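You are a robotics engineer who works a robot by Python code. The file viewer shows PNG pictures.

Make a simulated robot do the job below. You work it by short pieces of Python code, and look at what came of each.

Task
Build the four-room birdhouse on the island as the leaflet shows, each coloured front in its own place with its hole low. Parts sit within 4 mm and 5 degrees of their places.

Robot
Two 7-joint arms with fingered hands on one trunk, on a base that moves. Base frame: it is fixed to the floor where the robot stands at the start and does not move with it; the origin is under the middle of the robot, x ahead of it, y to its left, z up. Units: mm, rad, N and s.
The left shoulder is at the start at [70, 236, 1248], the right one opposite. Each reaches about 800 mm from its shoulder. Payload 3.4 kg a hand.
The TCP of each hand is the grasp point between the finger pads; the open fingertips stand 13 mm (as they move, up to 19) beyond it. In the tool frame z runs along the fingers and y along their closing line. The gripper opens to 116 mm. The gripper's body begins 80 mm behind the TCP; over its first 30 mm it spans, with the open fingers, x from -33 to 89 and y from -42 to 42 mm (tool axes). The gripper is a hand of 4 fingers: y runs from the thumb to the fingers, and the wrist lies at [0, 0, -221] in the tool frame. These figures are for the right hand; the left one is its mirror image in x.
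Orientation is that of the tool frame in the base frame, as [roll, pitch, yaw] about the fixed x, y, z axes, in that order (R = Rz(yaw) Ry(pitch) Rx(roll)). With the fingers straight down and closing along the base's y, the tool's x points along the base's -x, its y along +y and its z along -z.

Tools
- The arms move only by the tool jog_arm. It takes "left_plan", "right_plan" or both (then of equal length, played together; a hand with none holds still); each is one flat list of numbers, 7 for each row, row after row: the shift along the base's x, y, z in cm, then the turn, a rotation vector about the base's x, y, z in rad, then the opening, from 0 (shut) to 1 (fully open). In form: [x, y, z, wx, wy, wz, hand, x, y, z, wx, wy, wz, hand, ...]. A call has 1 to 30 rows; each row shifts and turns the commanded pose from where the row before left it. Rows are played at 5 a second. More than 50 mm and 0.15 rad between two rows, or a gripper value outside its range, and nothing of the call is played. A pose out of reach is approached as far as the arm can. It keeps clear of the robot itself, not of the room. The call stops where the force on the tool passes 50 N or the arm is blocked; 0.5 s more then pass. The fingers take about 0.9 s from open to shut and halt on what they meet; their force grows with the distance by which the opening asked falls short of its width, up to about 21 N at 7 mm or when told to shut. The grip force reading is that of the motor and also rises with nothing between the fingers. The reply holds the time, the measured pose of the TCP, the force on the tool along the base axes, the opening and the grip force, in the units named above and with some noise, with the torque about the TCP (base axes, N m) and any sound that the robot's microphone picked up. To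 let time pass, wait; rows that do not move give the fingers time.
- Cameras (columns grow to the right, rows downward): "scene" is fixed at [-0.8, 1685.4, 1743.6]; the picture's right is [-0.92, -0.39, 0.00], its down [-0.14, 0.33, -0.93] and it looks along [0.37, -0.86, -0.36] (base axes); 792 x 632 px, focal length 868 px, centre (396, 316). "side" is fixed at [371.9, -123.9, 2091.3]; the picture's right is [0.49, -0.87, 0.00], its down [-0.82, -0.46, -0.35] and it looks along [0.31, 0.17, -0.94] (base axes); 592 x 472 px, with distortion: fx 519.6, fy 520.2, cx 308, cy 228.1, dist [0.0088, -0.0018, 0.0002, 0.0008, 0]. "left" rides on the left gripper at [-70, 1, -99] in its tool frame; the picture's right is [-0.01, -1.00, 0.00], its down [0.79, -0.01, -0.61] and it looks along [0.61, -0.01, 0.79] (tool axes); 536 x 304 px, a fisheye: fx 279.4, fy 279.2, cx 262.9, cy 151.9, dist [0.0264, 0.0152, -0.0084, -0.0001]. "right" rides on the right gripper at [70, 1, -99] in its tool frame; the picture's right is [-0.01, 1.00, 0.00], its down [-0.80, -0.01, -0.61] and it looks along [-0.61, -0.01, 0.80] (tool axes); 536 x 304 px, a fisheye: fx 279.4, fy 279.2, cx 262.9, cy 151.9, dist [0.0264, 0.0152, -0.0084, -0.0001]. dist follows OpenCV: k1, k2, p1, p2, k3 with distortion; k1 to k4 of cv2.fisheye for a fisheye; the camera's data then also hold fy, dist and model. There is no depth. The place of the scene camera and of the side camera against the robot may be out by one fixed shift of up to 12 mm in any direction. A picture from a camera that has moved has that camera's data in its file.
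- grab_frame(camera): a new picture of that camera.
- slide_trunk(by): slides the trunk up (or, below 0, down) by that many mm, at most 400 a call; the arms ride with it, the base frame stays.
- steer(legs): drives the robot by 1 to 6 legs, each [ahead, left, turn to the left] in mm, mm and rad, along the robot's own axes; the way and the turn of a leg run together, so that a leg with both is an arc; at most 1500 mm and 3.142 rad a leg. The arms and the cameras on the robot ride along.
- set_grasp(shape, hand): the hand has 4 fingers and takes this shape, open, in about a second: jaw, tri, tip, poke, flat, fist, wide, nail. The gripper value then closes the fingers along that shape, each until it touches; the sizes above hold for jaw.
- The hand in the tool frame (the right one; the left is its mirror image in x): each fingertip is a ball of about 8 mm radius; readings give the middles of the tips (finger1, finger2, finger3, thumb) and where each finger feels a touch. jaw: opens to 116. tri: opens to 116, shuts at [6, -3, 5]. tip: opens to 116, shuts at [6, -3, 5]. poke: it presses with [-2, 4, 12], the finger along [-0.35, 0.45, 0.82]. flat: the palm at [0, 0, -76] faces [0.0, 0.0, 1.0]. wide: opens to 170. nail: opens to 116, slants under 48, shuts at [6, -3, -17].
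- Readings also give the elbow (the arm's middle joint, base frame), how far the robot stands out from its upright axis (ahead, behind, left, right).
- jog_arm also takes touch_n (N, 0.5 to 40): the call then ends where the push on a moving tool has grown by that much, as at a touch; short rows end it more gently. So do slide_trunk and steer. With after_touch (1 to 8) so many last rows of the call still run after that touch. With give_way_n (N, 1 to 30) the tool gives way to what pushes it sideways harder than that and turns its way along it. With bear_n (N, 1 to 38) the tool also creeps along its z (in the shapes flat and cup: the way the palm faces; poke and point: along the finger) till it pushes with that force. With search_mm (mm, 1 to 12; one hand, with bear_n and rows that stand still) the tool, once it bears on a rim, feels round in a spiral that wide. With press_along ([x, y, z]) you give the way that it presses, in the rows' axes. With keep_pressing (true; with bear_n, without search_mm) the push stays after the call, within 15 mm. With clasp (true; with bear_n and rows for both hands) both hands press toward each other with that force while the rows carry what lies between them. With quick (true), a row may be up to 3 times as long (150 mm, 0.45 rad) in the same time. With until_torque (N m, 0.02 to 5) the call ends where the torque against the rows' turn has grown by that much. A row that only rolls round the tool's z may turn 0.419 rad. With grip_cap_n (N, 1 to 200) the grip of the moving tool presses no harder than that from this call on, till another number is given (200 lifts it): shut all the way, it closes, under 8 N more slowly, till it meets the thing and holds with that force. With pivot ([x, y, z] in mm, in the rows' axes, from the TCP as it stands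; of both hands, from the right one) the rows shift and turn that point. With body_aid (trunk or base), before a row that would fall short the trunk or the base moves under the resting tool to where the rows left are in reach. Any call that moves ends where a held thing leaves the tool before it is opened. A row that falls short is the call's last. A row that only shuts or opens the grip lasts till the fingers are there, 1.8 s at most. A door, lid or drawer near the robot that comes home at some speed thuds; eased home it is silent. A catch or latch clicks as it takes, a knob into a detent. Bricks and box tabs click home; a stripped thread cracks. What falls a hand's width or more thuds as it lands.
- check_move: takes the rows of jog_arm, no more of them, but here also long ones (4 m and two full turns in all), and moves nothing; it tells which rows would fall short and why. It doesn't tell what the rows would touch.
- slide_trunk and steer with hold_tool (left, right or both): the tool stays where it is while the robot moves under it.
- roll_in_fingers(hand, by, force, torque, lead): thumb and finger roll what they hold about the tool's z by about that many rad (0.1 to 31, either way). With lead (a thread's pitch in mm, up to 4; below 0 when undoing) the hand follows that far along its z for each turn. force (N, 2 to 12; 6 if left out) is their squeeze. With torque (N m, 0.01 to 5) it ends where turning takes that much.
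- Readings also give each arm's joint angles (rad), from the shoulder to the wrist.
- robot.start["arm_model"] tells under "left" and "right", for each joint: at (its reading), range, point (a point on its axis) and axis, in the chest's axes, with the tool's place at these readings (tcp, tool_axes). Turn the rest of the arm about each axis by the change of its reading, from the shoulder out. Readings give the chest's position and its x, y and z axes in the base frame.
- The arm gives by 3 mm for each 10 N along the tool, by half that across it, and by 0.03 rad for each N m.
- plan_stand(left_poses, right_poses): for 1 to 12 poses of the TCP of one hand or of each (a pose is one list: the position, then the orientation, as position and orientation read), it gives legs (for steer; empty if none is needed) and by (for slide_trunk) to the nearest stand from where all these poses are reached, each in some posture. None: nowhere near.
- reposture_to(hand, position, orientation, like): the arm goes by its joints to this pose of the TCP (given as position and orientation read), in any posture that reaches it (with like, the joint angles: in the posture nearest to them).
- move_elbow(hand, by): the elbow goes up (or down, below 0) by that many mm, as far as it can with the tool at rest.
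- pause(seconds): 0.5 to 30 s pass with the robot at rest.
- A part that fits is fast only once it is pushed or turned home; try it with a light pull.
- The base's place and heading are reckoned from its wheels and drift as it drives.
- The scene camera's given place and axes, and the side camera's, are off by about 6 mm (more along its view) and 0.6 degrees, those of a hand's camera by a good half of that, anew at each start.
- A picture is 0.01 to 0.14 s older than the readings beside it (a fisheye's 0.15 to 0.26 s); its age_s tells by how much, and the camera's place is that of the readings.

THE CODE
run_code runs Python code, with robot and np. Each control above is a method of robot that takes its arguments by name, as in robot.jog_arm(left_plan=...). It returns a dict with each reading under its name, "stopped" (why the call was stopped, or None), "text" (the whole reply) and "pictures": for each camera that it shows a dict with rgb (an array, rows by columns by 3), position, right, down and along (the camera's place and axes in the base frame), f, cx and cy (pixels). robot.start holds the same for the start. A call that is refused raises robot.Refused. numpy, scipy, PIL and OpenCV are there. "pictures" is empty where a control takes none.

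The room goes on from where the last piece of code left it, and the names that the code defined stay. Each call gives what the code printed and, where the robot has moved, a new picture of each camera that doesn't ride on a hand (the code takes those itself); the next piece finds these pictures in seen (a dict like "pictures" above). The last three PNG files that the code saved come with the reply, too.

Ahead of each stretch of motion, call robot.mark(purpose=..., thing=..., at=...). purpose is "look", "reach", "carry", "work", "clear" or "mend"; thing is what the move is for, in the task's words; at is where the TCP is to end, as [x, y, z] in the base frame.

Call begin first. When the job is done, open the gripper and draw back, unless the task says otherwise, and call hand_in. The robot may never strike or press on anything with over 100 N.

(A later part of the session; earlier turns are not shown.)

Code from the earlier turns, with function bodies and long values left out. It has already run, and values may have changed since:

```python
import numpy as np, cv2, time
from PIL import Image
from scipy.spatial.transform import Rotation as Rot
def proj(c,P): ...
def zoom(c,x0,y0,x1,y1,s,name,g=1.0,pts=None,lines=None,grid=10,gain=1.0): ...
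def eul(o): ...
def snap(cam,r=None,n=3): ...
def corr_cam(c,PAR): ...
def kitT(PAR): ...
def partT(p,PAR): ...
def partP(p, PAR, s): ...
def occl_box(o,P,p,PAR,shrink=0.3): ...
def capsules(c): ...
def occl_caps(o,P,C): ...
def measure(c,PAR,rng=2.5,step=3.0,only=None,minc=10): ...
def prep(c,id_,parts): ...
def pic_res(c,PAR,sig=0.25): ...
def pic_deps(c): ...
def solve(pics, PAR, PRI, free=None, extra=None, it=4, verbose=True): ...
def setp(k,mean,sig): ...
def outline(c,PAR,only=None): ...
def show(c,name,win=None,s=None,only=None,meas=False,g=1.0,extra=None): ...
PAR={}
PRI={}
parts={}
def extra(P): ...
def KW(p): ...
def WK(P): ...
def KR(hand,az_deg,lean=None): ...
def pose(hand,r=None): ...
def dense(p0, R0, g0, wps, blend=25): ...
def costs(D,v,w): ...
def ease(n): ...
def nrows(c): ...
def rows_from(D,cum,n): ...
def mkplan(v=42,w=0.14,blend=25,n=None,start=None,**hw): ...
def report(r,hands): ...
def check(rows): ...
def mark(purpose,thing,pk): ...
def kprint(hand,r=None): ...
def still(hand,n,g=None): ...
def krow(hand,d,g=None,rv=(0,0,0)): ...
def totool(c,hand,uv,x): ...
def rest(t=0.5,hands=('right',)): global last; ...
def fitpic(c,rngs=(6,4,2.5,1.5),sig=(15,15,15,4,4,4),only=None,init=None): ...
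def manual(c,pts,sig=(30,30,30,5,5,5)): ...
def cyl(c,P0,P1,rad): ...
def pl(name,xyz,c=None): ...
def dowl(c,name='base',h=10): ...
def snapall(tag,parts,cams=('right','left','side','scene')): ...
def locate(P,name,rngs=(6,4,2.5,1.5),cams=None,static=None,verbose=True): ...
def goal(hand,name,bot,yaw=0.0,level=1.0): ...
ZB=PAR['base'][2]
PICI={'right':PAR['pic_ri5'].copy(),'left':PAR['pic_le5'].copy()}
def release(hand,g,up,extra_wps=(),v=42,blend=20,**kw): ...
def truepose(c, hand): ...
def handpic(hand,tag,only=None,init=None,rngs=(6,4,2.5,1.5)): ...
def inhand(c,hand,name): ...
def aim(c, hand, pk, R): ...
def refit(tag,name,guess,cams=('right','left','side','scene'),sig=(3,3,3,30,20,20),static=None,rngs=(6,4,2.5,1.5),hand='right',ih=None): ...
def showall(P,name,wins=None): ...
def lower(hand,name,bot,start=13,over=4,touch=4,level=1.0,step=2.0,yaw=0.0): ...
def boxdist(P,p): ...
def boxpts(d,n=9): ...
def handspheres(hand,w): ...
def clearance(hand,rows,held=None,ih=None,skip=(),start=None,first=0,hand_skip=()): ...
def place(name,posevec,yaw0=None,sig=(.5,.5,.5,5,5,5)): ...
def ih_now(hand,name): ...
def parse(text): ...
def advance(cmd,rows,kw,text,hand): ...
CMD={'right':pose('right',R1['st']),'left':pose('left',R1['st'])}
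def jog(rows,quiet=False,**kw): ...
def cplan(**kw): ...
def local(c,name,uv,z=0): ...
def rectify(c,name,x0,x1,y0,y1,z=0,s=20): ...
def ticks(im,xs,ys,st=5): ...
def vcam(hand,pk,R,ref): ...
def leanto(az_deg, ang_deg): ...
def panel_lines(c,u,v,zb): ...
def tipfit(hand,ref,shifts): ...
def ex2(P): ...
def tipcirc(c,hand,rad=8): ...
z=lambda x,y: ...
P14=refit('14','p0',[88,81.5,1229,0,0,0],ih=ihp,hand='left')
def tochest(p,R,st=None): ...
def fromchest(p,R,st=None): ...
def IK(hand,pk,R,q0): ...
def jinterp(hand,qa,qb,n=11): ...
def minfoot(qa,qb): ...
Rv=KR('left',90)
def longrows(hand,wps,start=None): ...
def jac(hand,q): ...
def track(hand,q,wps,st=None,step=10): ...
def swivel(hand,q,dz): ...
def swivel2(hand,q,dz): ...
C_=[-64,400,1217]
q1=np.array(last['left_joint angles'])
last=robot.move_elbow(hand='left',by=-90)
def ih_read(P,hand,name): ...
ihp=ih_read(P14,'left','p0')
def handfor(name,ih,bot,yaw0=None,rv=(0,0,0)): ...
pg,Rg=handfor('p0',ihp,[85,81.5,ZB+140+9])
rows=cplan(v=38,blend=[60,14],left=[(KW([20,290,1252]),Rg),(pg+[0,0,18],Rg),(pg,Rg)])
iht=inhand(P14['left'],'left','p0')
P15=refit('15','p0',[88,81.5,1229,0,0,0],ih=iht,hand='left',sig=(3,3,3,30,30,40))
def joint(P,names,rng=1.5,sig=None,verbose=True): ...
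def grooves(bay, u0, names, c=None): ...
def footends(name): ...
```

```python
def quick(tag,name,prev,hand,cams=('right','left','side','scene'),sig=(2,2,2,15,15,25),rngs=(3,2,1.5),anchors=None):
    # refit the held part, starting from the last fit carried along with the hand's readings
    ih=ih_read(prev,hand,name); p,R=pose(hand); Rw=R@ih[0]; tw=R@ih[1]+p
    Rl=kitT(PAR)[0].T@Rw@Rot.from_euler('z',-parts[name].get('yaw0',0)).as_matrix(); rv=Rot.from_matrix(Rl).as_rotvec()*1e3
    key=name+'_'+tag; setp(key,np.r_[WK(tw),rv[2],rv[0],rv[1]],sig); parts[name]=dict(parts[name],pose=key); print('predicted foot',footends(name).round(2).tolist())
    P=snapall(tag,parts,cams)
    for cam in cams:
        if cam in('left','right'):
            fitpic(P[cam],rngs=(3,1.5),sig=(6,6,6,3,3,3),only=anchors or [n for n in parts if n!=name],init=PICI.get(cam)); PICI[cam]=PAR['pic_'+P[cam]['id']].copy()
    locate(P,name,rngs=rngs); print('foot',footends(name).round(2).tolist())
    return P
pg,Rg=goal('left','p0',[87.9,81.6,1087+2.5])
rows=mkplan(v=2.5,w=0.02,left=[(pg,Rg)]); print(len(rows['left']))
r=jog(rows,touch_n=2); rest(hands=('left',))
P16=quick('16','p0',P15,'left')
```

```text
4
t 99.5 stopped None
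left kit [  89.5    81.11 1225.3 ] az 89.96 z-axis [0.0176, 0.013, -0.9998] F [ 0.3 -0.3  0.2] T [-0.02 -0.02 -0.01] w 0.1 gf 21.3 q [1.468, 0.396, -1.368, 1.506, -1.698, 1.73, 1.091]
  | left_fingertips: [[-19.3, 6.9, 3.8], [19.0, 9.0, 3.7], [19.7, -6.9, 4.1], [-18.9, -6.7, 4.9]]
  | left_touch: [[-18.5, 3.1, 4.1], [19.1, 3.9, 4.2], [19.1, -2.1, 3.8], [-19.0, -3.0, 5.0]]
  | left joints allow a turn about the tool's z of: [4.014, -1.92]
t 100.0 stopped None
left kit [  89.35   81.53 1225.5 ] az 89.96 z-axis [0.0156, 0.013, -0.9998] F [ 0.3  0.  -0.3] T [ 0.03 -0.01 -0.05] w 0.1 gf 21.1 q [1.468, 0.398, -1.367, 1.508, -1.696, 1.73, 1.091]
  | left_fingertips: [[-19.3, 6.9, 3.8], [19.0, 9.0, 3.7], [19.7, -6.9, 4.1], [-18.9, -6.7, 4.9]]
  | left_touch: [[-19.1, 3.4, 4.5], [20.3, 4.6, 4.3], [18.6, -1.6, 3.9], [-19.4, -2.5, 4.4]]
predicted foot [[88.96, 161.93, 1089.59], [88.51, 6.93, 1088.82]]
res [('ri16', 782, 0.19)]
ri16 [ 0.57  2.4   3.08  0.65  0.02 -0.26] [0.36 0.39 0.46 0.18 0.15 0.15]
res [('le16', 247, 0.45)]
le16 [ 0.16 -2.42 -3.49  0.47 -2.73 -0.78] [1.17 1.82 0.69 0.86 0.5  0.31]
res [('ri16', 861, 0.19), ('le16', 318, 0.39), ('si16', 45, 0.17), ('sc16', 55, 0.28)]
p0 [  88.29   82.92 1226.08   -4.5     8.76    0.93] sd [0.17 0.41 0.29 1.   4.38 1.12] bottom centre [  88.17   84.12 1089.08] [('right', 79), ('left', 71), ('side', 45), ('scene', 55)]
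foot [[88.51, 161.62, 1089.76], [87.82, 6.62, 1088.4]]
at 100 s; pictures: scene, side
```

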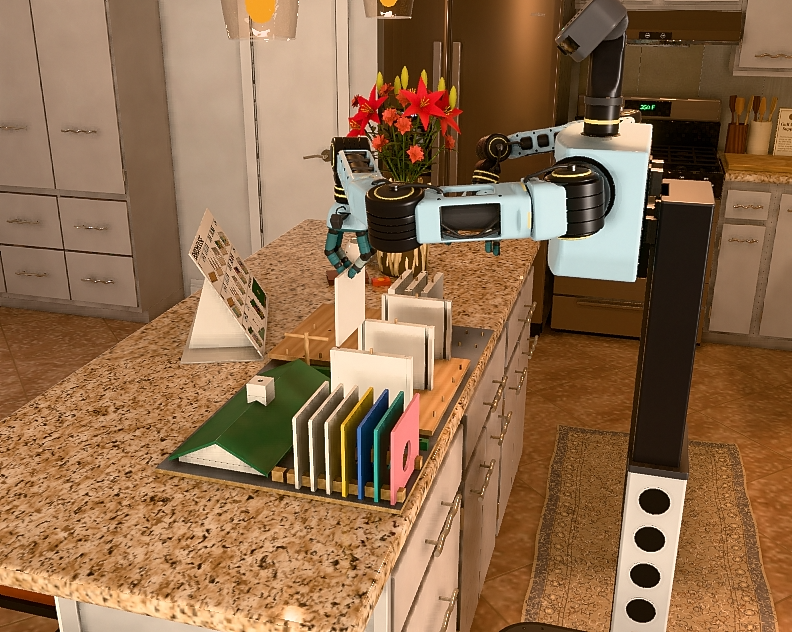

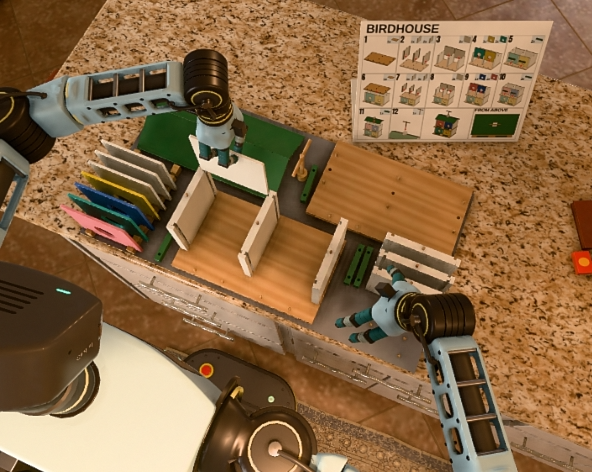

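```python
rows=np.array([krow('left',[-0.2,-1.4,-0.6],rv=(-0.002,0,0.0015)),krow('left',[0,-0.6,-0.9],rv=(-0.001,0,0.001))]+[krow('left',[0,0,-1.5])]*7)
r=jog({'left':rows},touch_n=2); rest(hands=('left',))
P17=quick('17','p0',P16,'left')
def closeups(P,pts,name='c.png',half=14,cams=None):
    rowsI=[]
    for pt in pts:
        ims=[]
        for cam,c in P.items():
            if cams and cam not in cams: continue
            m=proj(corr_cam(c,PAR),KW(pt))[0]; Hh,Ww=c['flt'].shape[:2]; hf=half*(2 if cam in('left','right') else 1)
            x0=int(np.clip(m[0]-hf,0,Ww-2*hf)); y0=int(np.clip(m[1]-hf,0,Hh-2*hf)); ims.append(cv2.resize(zoom(c,x0,y0,x0+2*hf,y0+2*hf,360/(2*hf),None,grid=0),(360,360)))
        rowsI.append(np.hstack(ims))
    Image.fromarray(np.vstack(rowsI)).save(name)
closeups(P17,[[88,158,1087],[88,5,1087]])
```

```text
t 101.7 stopped stopped in row 6 (left hand): the force on the tool changed by as much as was asked; the commanded pose now lies on the row's line, as far along as the tool got
left kit [  89.08   78.34 1221.7 ] az 90.31 z-axis [0.0125, 0.0081, -0.9999] F [-0.1  0.9  0.4] T [-0.05 -0.    0.02] w 0.9 gf 21.2 q [1.461, 0.396, -1.368, 1.508, -1.7, 1.721, 1.1]
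  | left_fingertips: [[-19.3, 6.9, 3.8], [18.8, 8.6, 4.1], [19.7, -6.9, 4.1], [-18.9, -6.7, 4.9]]
  | left_touch: [[-19.4, 3.4, 4.4], [18.7, 4.3, 3.6], [18.7, -1.7, 3.6], [-19.2, -3.1, 5.8]]
  | left joints allow a turn about the tool's z of: [4.014, -1.92]
  | stopped in row 6 (left hand): the force on the tool changed by as much as was asked; the commanded pose now lies on the row's line, as far along as the tool got
t 102.2 stopped None
left kit [  88.77   78.27 1221.9 ] az 90.31 z-axis [0.0125, 0.0081, -0.9999] F [0.1 0.4 0.3] T [-0.05  0.01  0.01] w 0.9 gf 21.2 q [1.463, 0.396, -1.368, 1.508, -1.7, 1.721, 1.1]
  | left_fingertips: [[-19.3, 6.9, 3.8], [18.8, 8.6, 4.1], [19.7, -6.9, 4.1], [-18.9, -6.7, 4.9]]
  | left_touch: [[-19.0, 3.3, 4.2], [19.4, 4.2, 4.0], [19.6, -1.9, 3.6], [-18.9, -3.4, 4.7]]
predicted foot [[87.05, 157.67, 1085.77], [87.28, 2.68, 1085.18]]
res [('ri17', 788, 0.21)]
ri17 [ 0.32  2.64  3.18  0.79  0.05 -0.59] [0.36 0.39 0.46 0.18 0.15 0.15]
res [('le17', 258, 0.41)]
le17 [-5.09 -1.27 -2.35 -0.75 -4.9  -0.7 ] [1.32 1.5  0.61 0.71 0.57 0.28]
res [('ri17', 867, 0.21), ('le17', 300, 0.39), ('si17', 49, 0.17), ('sc17', 83, 0.14)]
p0 [  87.7    80.77 1223.39    6.49   -7.47   -1.41] sd [0.16 0.35 0.24 0.95 3.66 1.55] bottom centre [  87.89   79.74 1086.4 ] [('right', 79), ('left', 42), ('side', 49), ('scene', 83)]
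foot [[87.39, 157.24, 1085.82], [88.4, 2.25, 1086.97]]
at 102 s; pictures: scene, side, c.png
```

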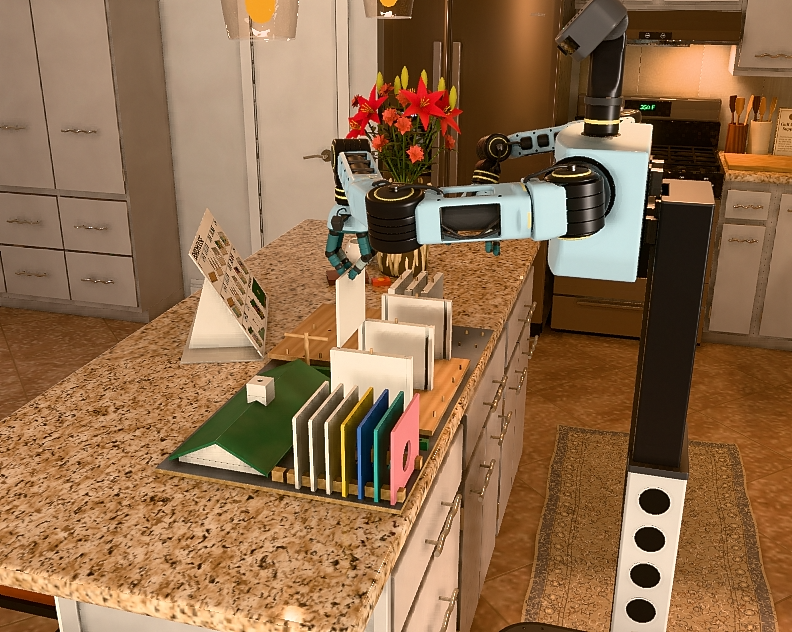

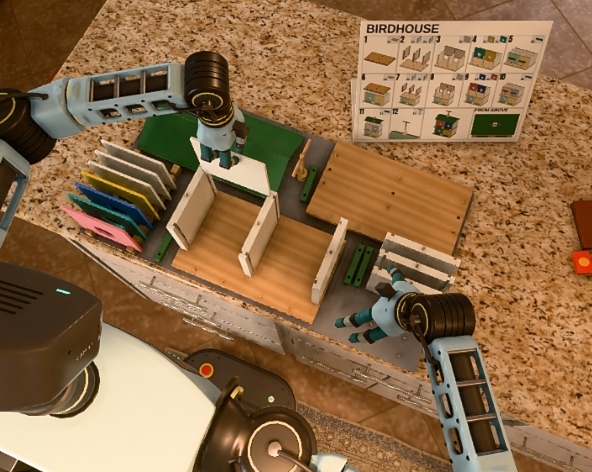

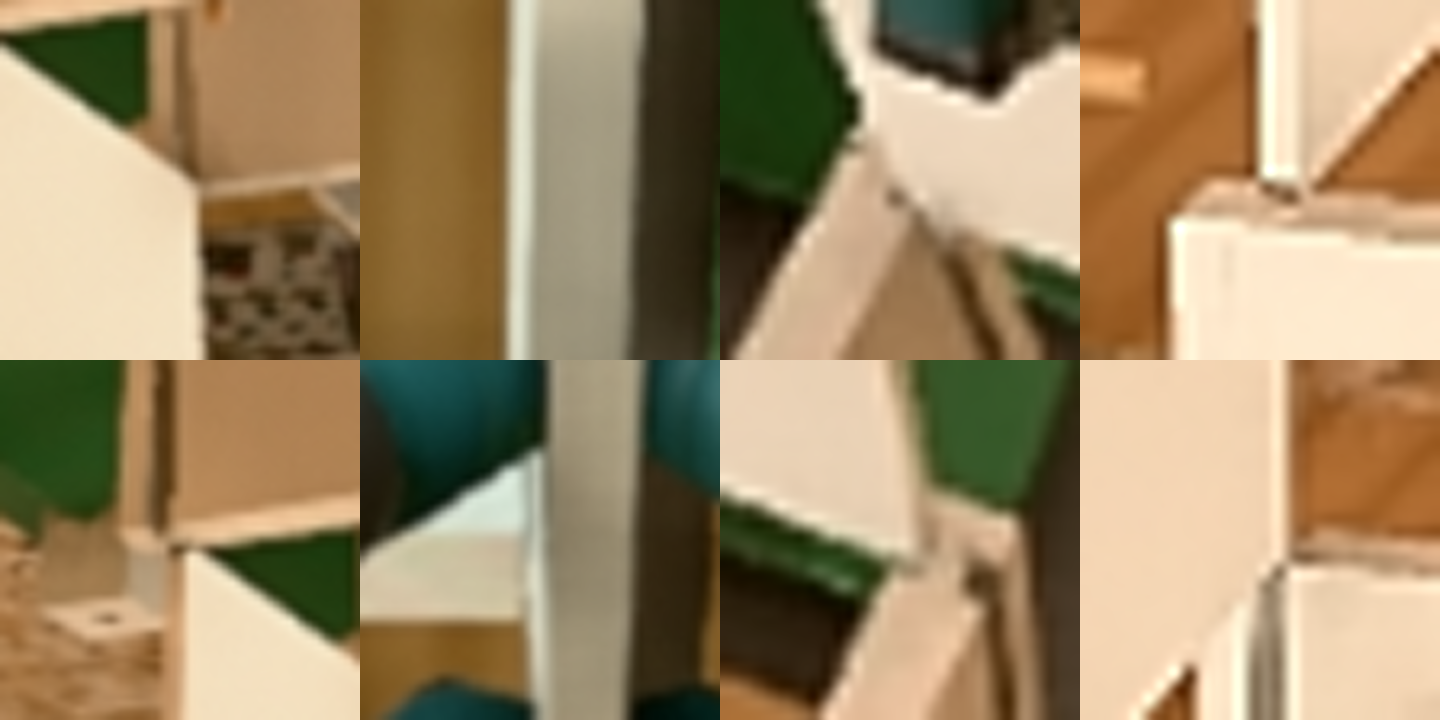

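```python
rows=np.array([krow('left',[0,0.5,-0.2],rv=(0,0,-0.002))]*3+[krow('left',[0,0,-0.5],rv=(0,0,-0.001))]*2+[krow('left',[0,0,-1.2])]*7)
r=jog({'left':rows},touch_n=3); rest(hands=('left',))
P18=quick('18','p0',P17,'left')
closeups(P18,[[88,158,1087],[88,5,1087]])
```

```text
t 105.0 stopped None
left kit [  88.44   79.82 1212.4 ] az 89.90 z-axis [0.0146, 0.009, -0.9999] F [-0.1 -0.2 -1. ] T [ 0.    0.   -0.02] w 0.9 gf 21.5 q [1.447, 0.403, -1.379, 1.513, -1.712, 1.707, 1.089]
  | left_fingertips: [[-19.3, 6.9, 3.8], [18.8, 8.6, 4.1], [19.7, -6.9, 4.1], [-18.9, -6.7, 4.9]]
  | left_touch: [[-19.2, 2.5, 4.1], [18.7, 3.9, 4.0], [19.1, -2.1, 3.2], [-19.4, -2.6, 4.4]]
  | left joints allow a turn about the tool's z of: [4.014, -1.92]
t 105.5 stopped None
left kit [  88.43   79.72 1212.2 ] az 89.90 z-axis [0.0146, 0.009, -0.9999] F [ 0.1  0.4 -0.3] T [ 0.02 -0.    0.01] w 0.9 gf 20.6 q [1.447, 0.403, -1.379, 1.513, -1.712, 1.705, 1.089]
  | left_fingertips: [[-19.3, 6.9, 3.8], [18.8, 8.6, 4.1], [19.7, -6.9, 4.1], [-18.9, -6.7, 4.9]]
  | left_touch: [[-18.5, 2.7, 4.1], [18.7, 4.1, 3.7], [19.2, -2.5, 3.3], [-18.7, -3.6, 5.1]]
predicted foot [[87.88, 158.83, 1076.19], [87.8, 3.83, 1077.2]]
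res [('ri18', 776, 0.18)]
ri18 [ 0.66  2.41  3.14  0.66  0.03 -0.43] [0.36 0.39 0.46 0.19 0.15 0.15]
res [('le18', 238, 0.36)]
le18 [-1.98 -3.15 -4.62  0.95 -3.38  0.31] [0.84 0.94 0.63 0.35 0.33 0.25]
res [('ri18', 853, 0.2), ('le18', 284, 0.35), ('si18', 48, 0.16), ('sc18', 73, 0.22)]
p0 [  87.58   82.65 1213.6    -3.68   -4.27    0.73] sd [0.14 0.35 0.25 0.98 3.83 1.12] bottom centre [  87.48   82.07 1076.6 ] [('right', 77), ('left', 46), ('side', 48), ('scene', 73)]
foot [[87.76, 159.57, 1076.27], [87.19, 4.57, 1076.93]]
at 106 s; pictures: scene, side, c.png
```

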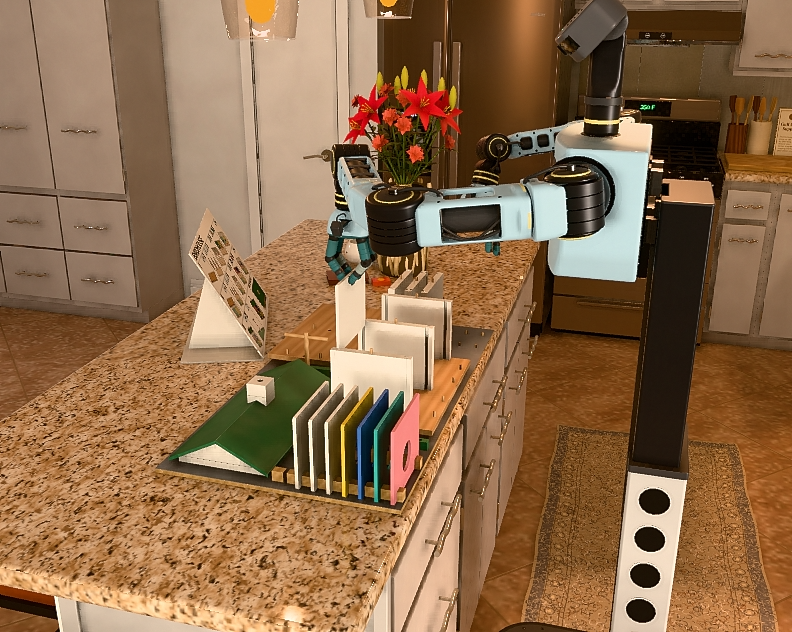

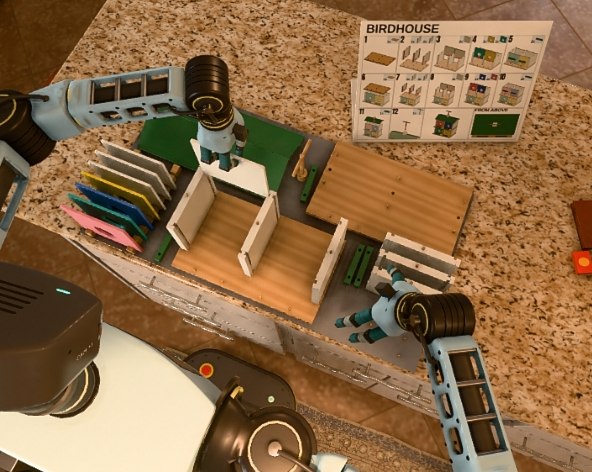

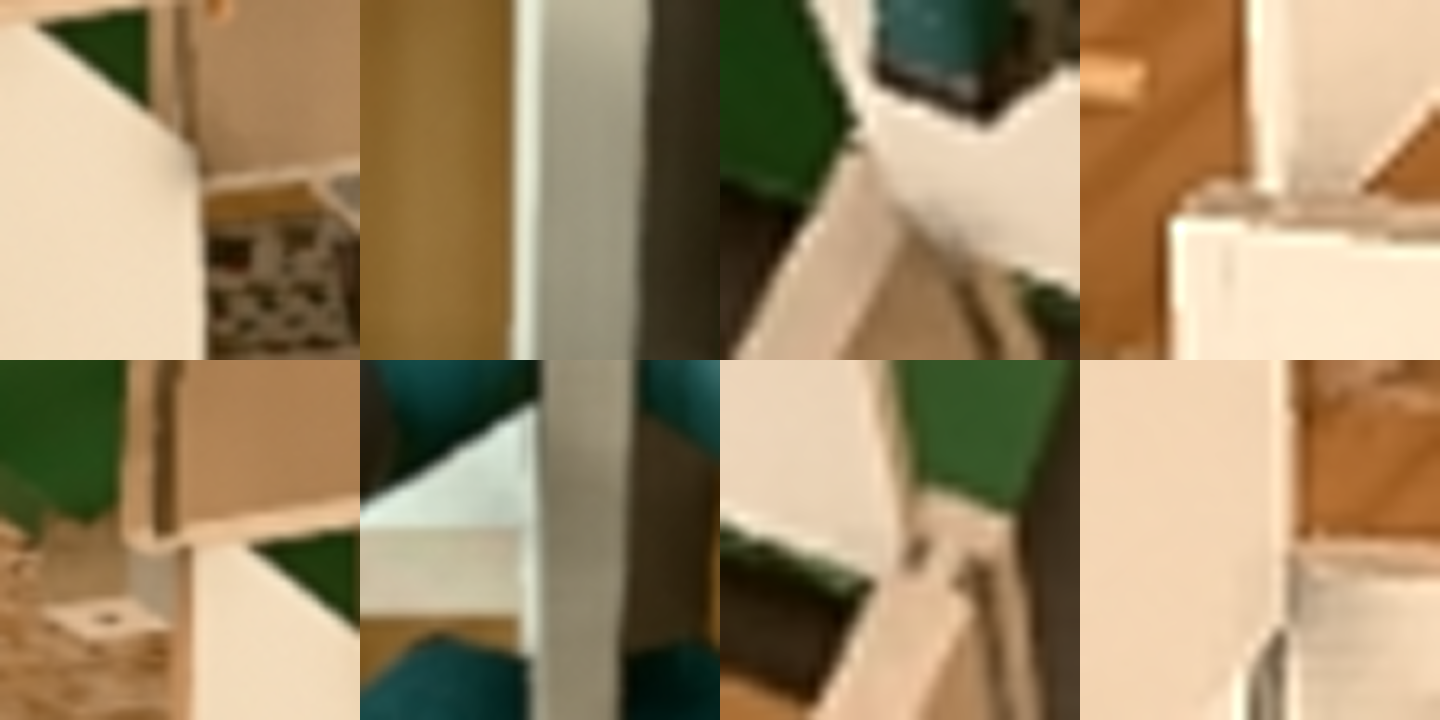

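```python
joint(P18,['w4','w5'],rng=2.0)
def slide_home(hand,name,u,v,zseat,touch=6):
    a=PAR[parts[name]['pose']]; foot=footends(name).mean(0); dz=foot[2]-zseat; d=np.array([u-a[0],v-a[1],0]); z0=WK(pose(hand)[0])[2]
    n=int(np.ceil((dz-4)/12)); rows=[krow(hand,(d*0.8+[0,0,-(dz-4)])/n)]*n+[krow(hand,[0,0,-2])]*4
    r=jog({hand:np.array(rows)},touch_n=touch); h=dz+WK(pose(hand)[0])[2]-z0; print('foot above seat',round(h,2)); return h
if abs(PAR[parts['w5']['pose']][1]-163)<1.5 and abs(PAR[parts['w4']['pose']][1])<1.5:
    h=slide_home('left','p0',87.9,81.6,ZB)
```

```text
res [('ri18', 846, 0.19), ('le18', 284, 0.35), ('si18', 235, 0.15), ('sc18', 190, 0.22)]
w4 [  19.84    0.07 1087.1    -0.75   -1.32    0.4 ] [0.17 0.14 0.12 1.7  1.67 1.83]
w5 [  19.72  163.16 1086.9     1.77    1.59    1.41] [0.19 0.17 0.16 2.55 2.38 2.27]
t 112.2 stopped stopped in row 15 (left hand): the force on the tool changed by as much as was asked; the commanded pose now lies on the row's line, as far along as the tool got
left kit [  88.77   79.98 1082.9 ] az 89.90 z-axis [0.0146, 0.011, -0.9998] F [-0.4  0.6 -0.4] T [ 0.05 -0.01  0.03] w 1.0 gf 21.1 q [1.253, 0.374, -1.508, 1.419, -1.874, 1.473, 1.052]
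  | left_fingertips: [[-19.3, 6.9, 3.8], [18.8, 8.6, 4.1], [19.7, -6.9, 4.1], [-18.9, -6.7, 4.9]]
  | left_touch: [[-19.0, 3.2, 3.3], [18.9, 3.9, 4.0], [19.2, -2.1, 4.4], [-19.2, -3.9, 5.9]]
  | left joints allow a turn about the tool's z of: [4.014, -2.443]
  | stopped in row 15 (left hand): the force on the tool changed by as much as was asked; the commanded pose now lies on the row's line, as far along as the tool got
foot above seat 0.47
at 112 s; pictures: scene, side
```

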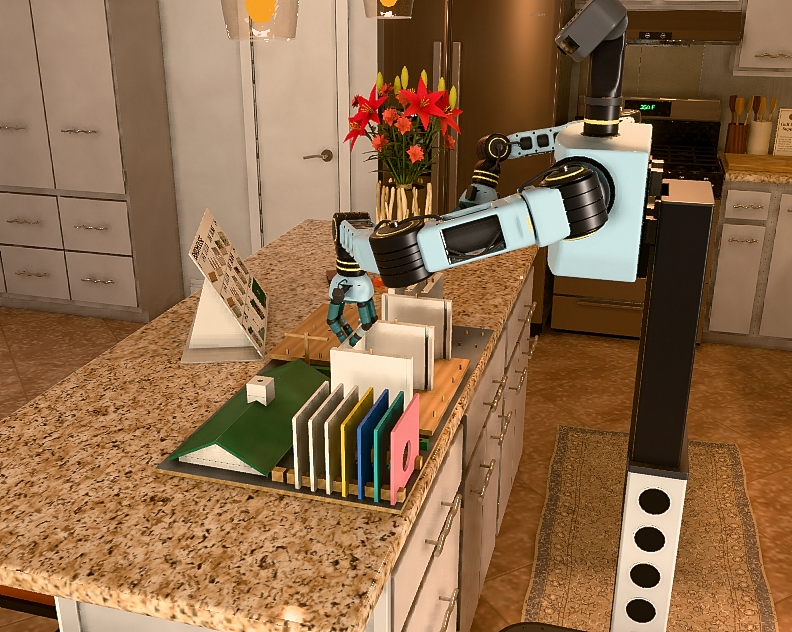

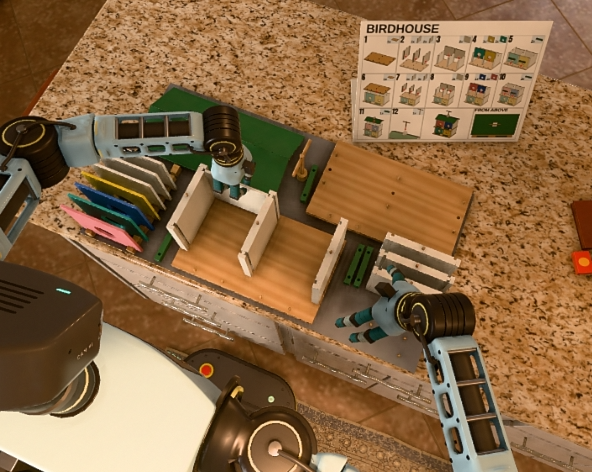

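```python
def go(rows,**kw):
    t=check(rows); assert 'every row is in reach' in t,t
    return jog(rows,**kw)
place('p0',[87.8,81.6,ZB+137,0,0,0])
mark('clear','first back panel',[88,81.5,1125])
r=jog({'left':np.array([krow('left',[0,0,0],16/116)])},quiet=True)
p0=WK(CMD['left'][0]); a=PAR['p1']; tp=[a[0]+2,a[1]-1.5,1081]
rows=cplan(blend=[18,18],left=[(KW([p0[0],p0[1],1128]),None),(KW([tp[0],tp[1],1122]),KR('left',90),9/116),(KW(tp),None)])
print(clearance('left',rows['left'],first=2))
mark('reach','second back panel',[tp[0],tp[1],1063])
r=go(rows); rest(hands=('left',))
def handpic(hand,tag,only=None,init=None,rngs=(6,4,2.5,1.5),sig=(3,3,3,3,3,3)):
    c=snap(hand); prep(c,hand[:2]+tag,parts); fitpic(c,rngs=rngs,sig=sig,only=only,init=init)
    p,R=truepose(c,hand); Rl=kitT(PAR)[0].T@R; cam=Rl[:,0]*(1 if hand=='right' else -1)
    print('true',WK(p).round(2),'az %.2f'%np.degrees(np.arctan2(cam[1],cam[0])),Rl[:,2].round(4),'offset',(WK(p)-WK(pose(hand)[0])).round(2))
    return c
c=handpic('left','19',init=[0,0,-3,-1,-2,0]); show(c,'a.png',extra=tipcirc(c,'left'))
```

```text
[('hand-p1', 5.2, 9), ('hand-p2', 9.8, 9), ('hand-w5', 24.1, 4)]
t 116.6 stopped None
left kit [  74.95  331.09 1079.8 ] az 89.85 z-axis [0.0036, -0.003, -1.0] F [-0.9  0.1 -0.8] T [ 0.01  0.02 -0.01] w 8.8 gf 0.0 q [1.175, 1.04, -1.429, 1.63, -1.785, 1.375, 0.595]
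  | left_fingertips: [[-18.8, 12.3, 5.9], [18.9, 13.0, 4.7], [18.8, -12.9, 5.8], [-18.7, -12.9, 4.7]]
  | left joints allow a turn about the tool's z of: [3.491, -2.443]
t 117.1 stopped None
left kit [  75.23  330.86 1079.9 ] az 89.85 z-axis [0.0036, -0.003, -1.0] F [ 0.4 -0.2 -0.2] T [-0.02  0.    0.02] w 8.8 gf 0.0 q [1.175, 1.04, -1.429, 1.63, -1.785, 1.375, 0.595]
  | left_fingertips: [[-18.8, 12.3, 5.9], [18.9, 13.0, 4.7], [18.8, -12.9, 5.8], [-18.7, -12.9, 4.7]]
res [('le19', 374, 0.23)]
le19 [ 0.5  -0.6  -3.7  -1.64 -1.02 -0.12] [0.71 0.6  1.   0.09 0.29 0.18]
true [  73.49  331.79 1079.32] az 89.99 [ 0.001 -0.003 -1.   ] offset [-1.73  0.93 -0.58]
at 117 s; pictures: scene, side, a.png
```

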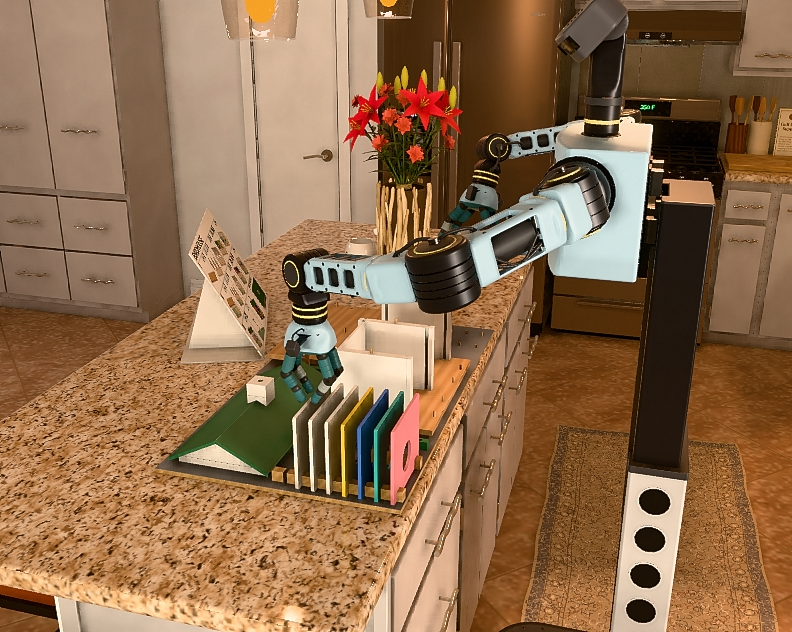

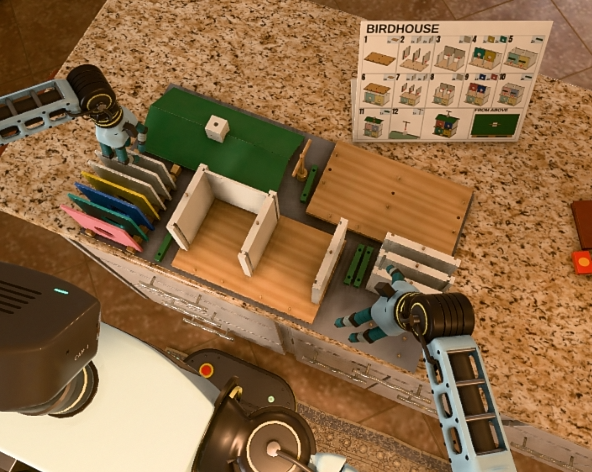

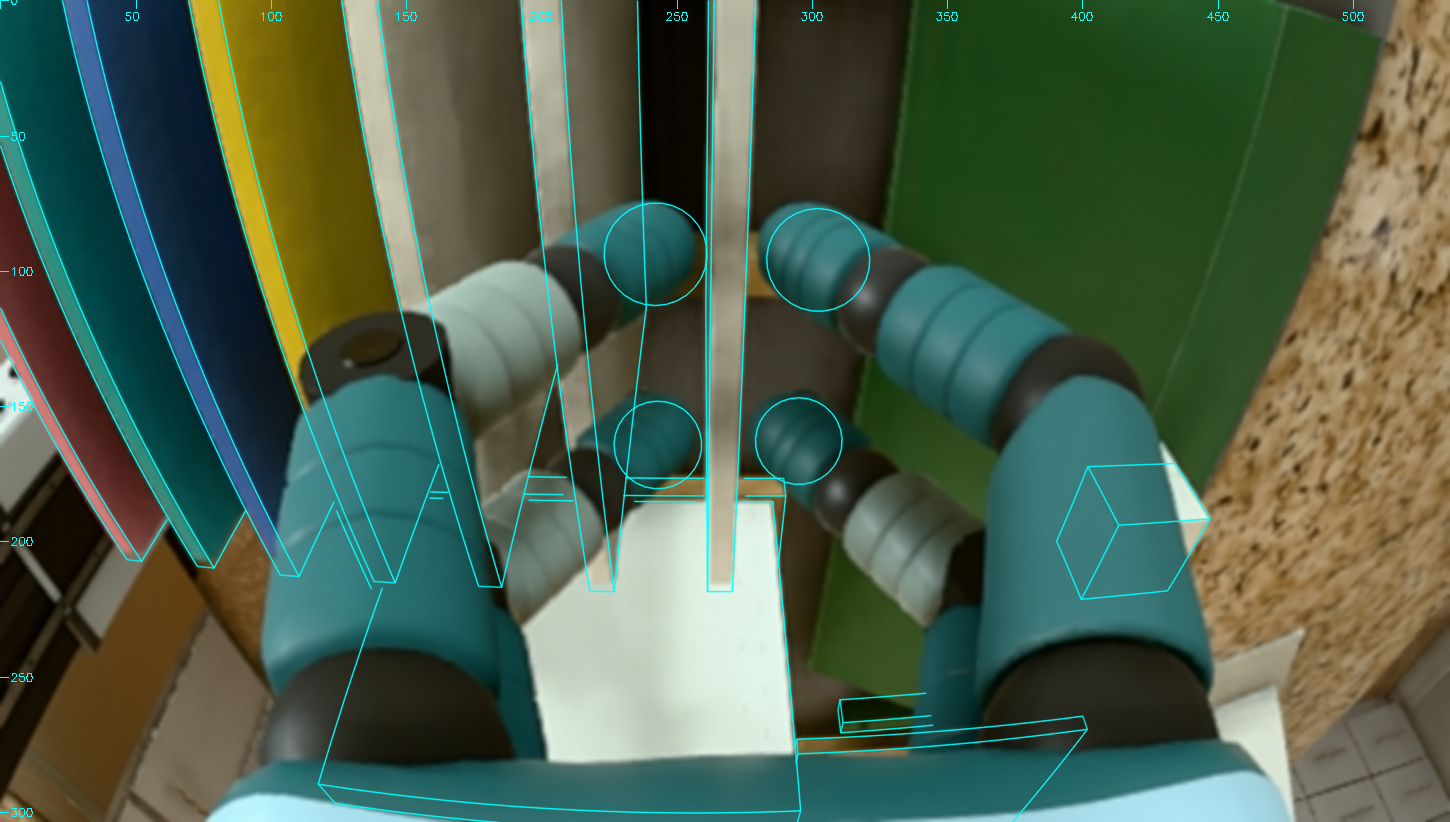

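```python
def pick_panel(c,name,du=1.7):
    a=PAR[parts[name]['pose']]
    pg,Rg=aim(c,'left',[a[0]+du,a[1],a[2]-1.2],KR('left',90))
    rows=mkplan(v=5,blend=3,left=[(pg+[0,0,12],Rg),(pg,Rg)])
    r=jog(rows,touch_n=3.5)
    r=jog({'left':still('left',1,0.0)})
    return r
r=pick_panel(c,'p1')
tl=last['left_touch']; print(tl)
ih=(np.array([[-1,0,0],[0,1,0],[0,0,-1.]]),np.array([0,2.0,-0.8]))
def carry_panel(name,u,v,zt,off=(3.0,-1.5),zlift=None,hover=8):
    p0=WK(CMD['left'][0]); zh=zt+137-0.5+hover; zl=zh+17
    rows=cplan(v=40,blend=[45,12],left=[(KW([p0[0],p0[1],zl]),None),(KW([u+off[0],v+off[1],zl]),KR('left',90)),(KW([u+off[0],v+off[1],zh]),None)])
    print(len(rows['left']),clearance('left',rows['left'],name,ih,first=1)); print(check(rows).split('\n')[0]); return rows
rows=carry_panel('p1',88,-81.5,ZB+140)
```

```text
t 118.5 stopped None
left kit [  76.7   334.01 1064.1 ] az 89.85 z-axis [0.0036, -0.003, -1.0] F [ 0.2 -0.5  0. ] T [ 0.04 -0.    0.03] w 8.8 gf 0.0 q [1.15, 1.026, -1.438, 1.593, -1.796, 1.342, 0.576]
  | left_fingertips: [[-18.8, 12.3, 5.9], [18.9, 13.0, 4.7], [18.8, -12.9, 5.8], [-18.7, -12.9, 4.7]]
  | left joints allow a turn about the tool's z of: [3.491, -2.443]
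t 119.6 stopped None
left kit [  76.71  334.11 1063.7 ] az 89.73 z-axis [0.0036, -0.003, -1.0] F [0.1 0.4 0. ] T [-0.02  0.01 -0.05] w 2.5 gf 21.1 q [1.148, 1.026, -1.438, 1.593, -1.796, 1.342, 0.576]
  | left_fingertips: [[-19.3, 8.7, 3.7], [19.1, 8.6, 4.2], [18.9, -7.0, 3.5], [-18.9, -7.4, 3.8]]
  | left_touch: [[-19.3, 4.0, 4.4], [19.1, 2.7, 3.8], [19.5, -3.2, 4.0], [-18.6, -2.5, 4.2]]
  | left joints allow a turn about the tool's z of: [3.491, -2.443]
[[-19.3, 4.0, 4.4], [19.1, 2.7, 3.8], [19.5, -3.2, 4.0], [-18.6, -2.5, 4.2]]
17 [('held-w4', 6.4, 16), ('held-w3', 7.1, 16), ('held-p0', 15.6, 16), ('held-w5', 23.8, 10), ('held-p2', 24.2, 1)]
every row is in reach
at 120 s; pictures: scene, side
```

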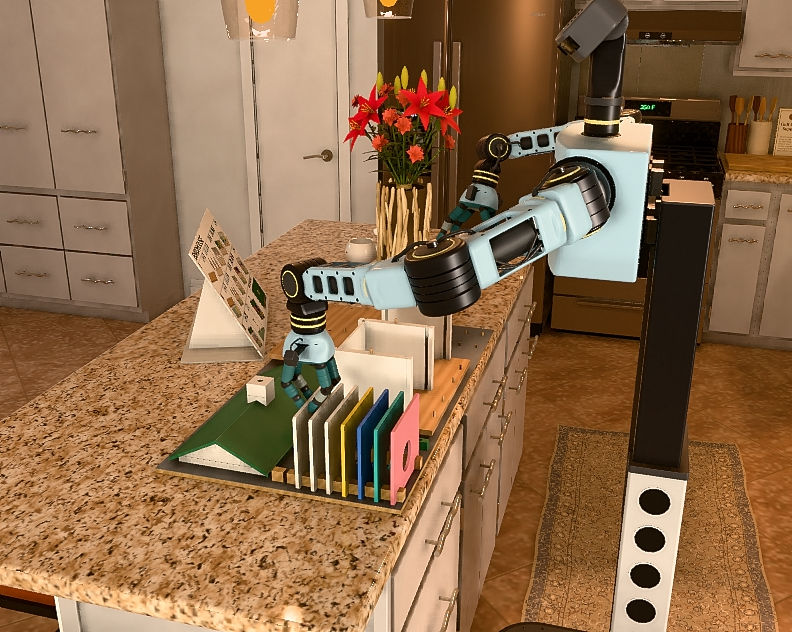

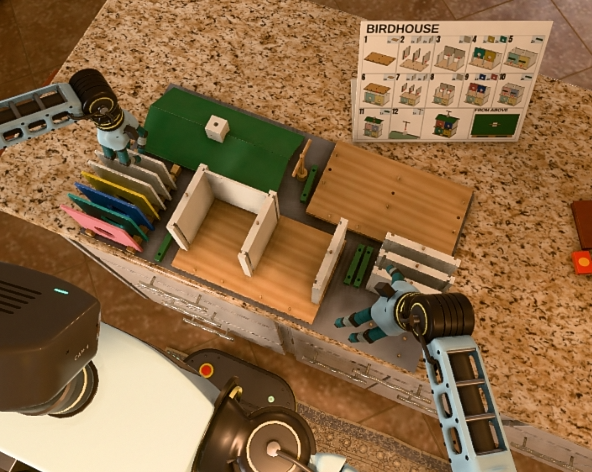

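```python
rows=carry_panel('p1',88,-81.5,ZB+140,off=(1.8,-2.5),hover=7)
mark('carry','second back panel',[89,-83,1083])
r=go(rows); rest(hands=('left',))
parts['p1']=dict(parts['p1'],edges=range(12))
def refit(tag,name,hand,ih,cams=('right','left','side','scene'),sig=(3,3,3,30,30,40),rngs=(6,4,2.5,1.5),also=(),psig=(4,4,4,3,3,3)):
    key=name+'_'+tag; setp(key,[0,0,2000,0,0,0],sig); parts[name]=dict(parts[name],pose=key)
    def guess(p,R):
        Rw=R@ih[0]; tw=R@ih[1]+p; Rl=kitT(PAR)[0].T@Rw@Rot.from_euler('z',-parts[name].get('yaw0',0)).as_matrix(); rv=Rot.from_matrix(Rl).as_rotvec()*1e3
        setp(key,np.r_[WK(tw),rv[2],rv[0],rv[1]],sig)
    guess(*pose(hand)); P=snapall(tag,parts,cams)
    for cam in cams:
        if cam in('left','right'):
            fitpic(P[cam],rngs=(6,4,2.5,1.5),sig=psig,only=[n for n in parts if n!=name],init=PICI.get(cam)); PICI[cam]=PAR['pic_'+P[cam]['id']].copy()
    if hand in P: guess(*truepose(P[hand],hand))
    print('guess',PAR[key].round(2))
    locate(P,name,rngs=rngs)
    if also: joint(P,list(also)+[name])
    print('foot',footends(name).round(2).tolist())
    return P
P20=refit('20','p1','left',ih,also=['w3','w4'])
print(grooves(-81.5,88,['w4','w3']))
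showall(P20,'p1')
```

```text
17 [('held-w4', 5.6, 16), ('held-w3', 6.0, 16), ('held-p0', 15.8, 16), ('held-w5', 22.8, 10), ('held-p2', 24.2, 1)]
every row is in reach
t 124.4 stopped None
left kit [  88.87  -84.34 1229.7 ] az 89.85 z-axis [0.0056, -0.003, -1.0] F [ 0.7 -0.3  0.2] T [-0.01  0.01 -0.03] w 2.6 gf 20.7 q [1.56, -0.192, -1.431, 0.904, -1.67, 1.67, 1.089]
  | left_fingertips: [[-19.3, 8.7, 3.7], [19.1, 8.6, 4.2], [18.9, -7.0, 3.5], [-18.9, -7.4, 3.8]]
  | left_touch: [[-18.6, 4.9, 3.3], [18.8, 2.4, 4.2], [18.8, -2.8, 4.5], [-19.1, -1.4, 4.7]]
  | left joints allow a turn about the tool's z of: [4.014, -1.92]
t 124.9 stopped None
left kit [  88.63  -84.71 1229.7 ] az 89.85 z-axis [0.0036, -0.001, -1.0] F [ 0.  -0.1 -0.4] T [ 0.02  0.02 -0.03] w 2.6 gf 20.6 q [1.56, -0.192, -1.431, 0.904, -1.67, 1.67, 1.089]
  | left_fingertips: [[-19.3, 8.7, 3.7], [19.1, 8.6, 4.2], [18.9, -7.0, 3.5], [-18.9, -7.4, 3.8]]
  | left_touch: [[-18.9, 4.2, 4.0], [19.6, 3.5, 4.4], [18.8, -2.8, 4.1], [-19.2, -2.3, 3.8]]
res [('ri20', 749, 0.18)]
ri20 [ 0.88  2.5   3.22  0.73  0.1  -0.35] [0.45 0.41 0.49 0.19 0.18 0.16]
res [('le20', 181, 0.35)]
le20 [-0.94 -0.04 -3.63 -1.32 -1.69 -2.18] [1.31 1.68 0.68 0.74 0.61 0.25]
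guess [  85.26  -82.14 1231.26    0.18   -1.98   -1.35]
res [('ri20', 851, 0.19), ('le20', 234, 0.38), ('si20', 53, 0.14), ('sc20', 67, 0.18)]
p1 [  88.09  -84.77 1230.85   13.81   -1.36  -10.6 ] sd [0.17 0.33 0.27 0.87 3.45 1.95] bottom centre [  89.54  -84.95 1093.86] [('right', 102), ('left', 53), ('side', 53), ('scene', 67)]
res [('ri20', 851, 0.19), ('le20', 235, 0.35), ('si20', 225, 0.13), ('sc20', 169, 0.21)]
w3 [  19.6  -162.66 1087.24    5.15   -0.68   -1.24] [0.13 0.13 0.12 1.57 1.41 1.41]
w4 [  19.85    0.01 1086.96   -0.82    1.09    2.32] [0.22 0.16 0.14 2.12 2.15 2.02]
p1 [  88.04  -84.84 1230.9    14.27   -0.98  -10.38] [0.17 0.33 0.27 0.88 3.44 1.95]
foot [[88.36, -7.48, 1093.82], [90.57, -162.46, 1094.0]]
[[  87.848   -5.545 1086.8  ]
 [  87.574 -156.813 1087.319]]
at 125 s; pictures: scene, side, a.png, b.png, c.png
```

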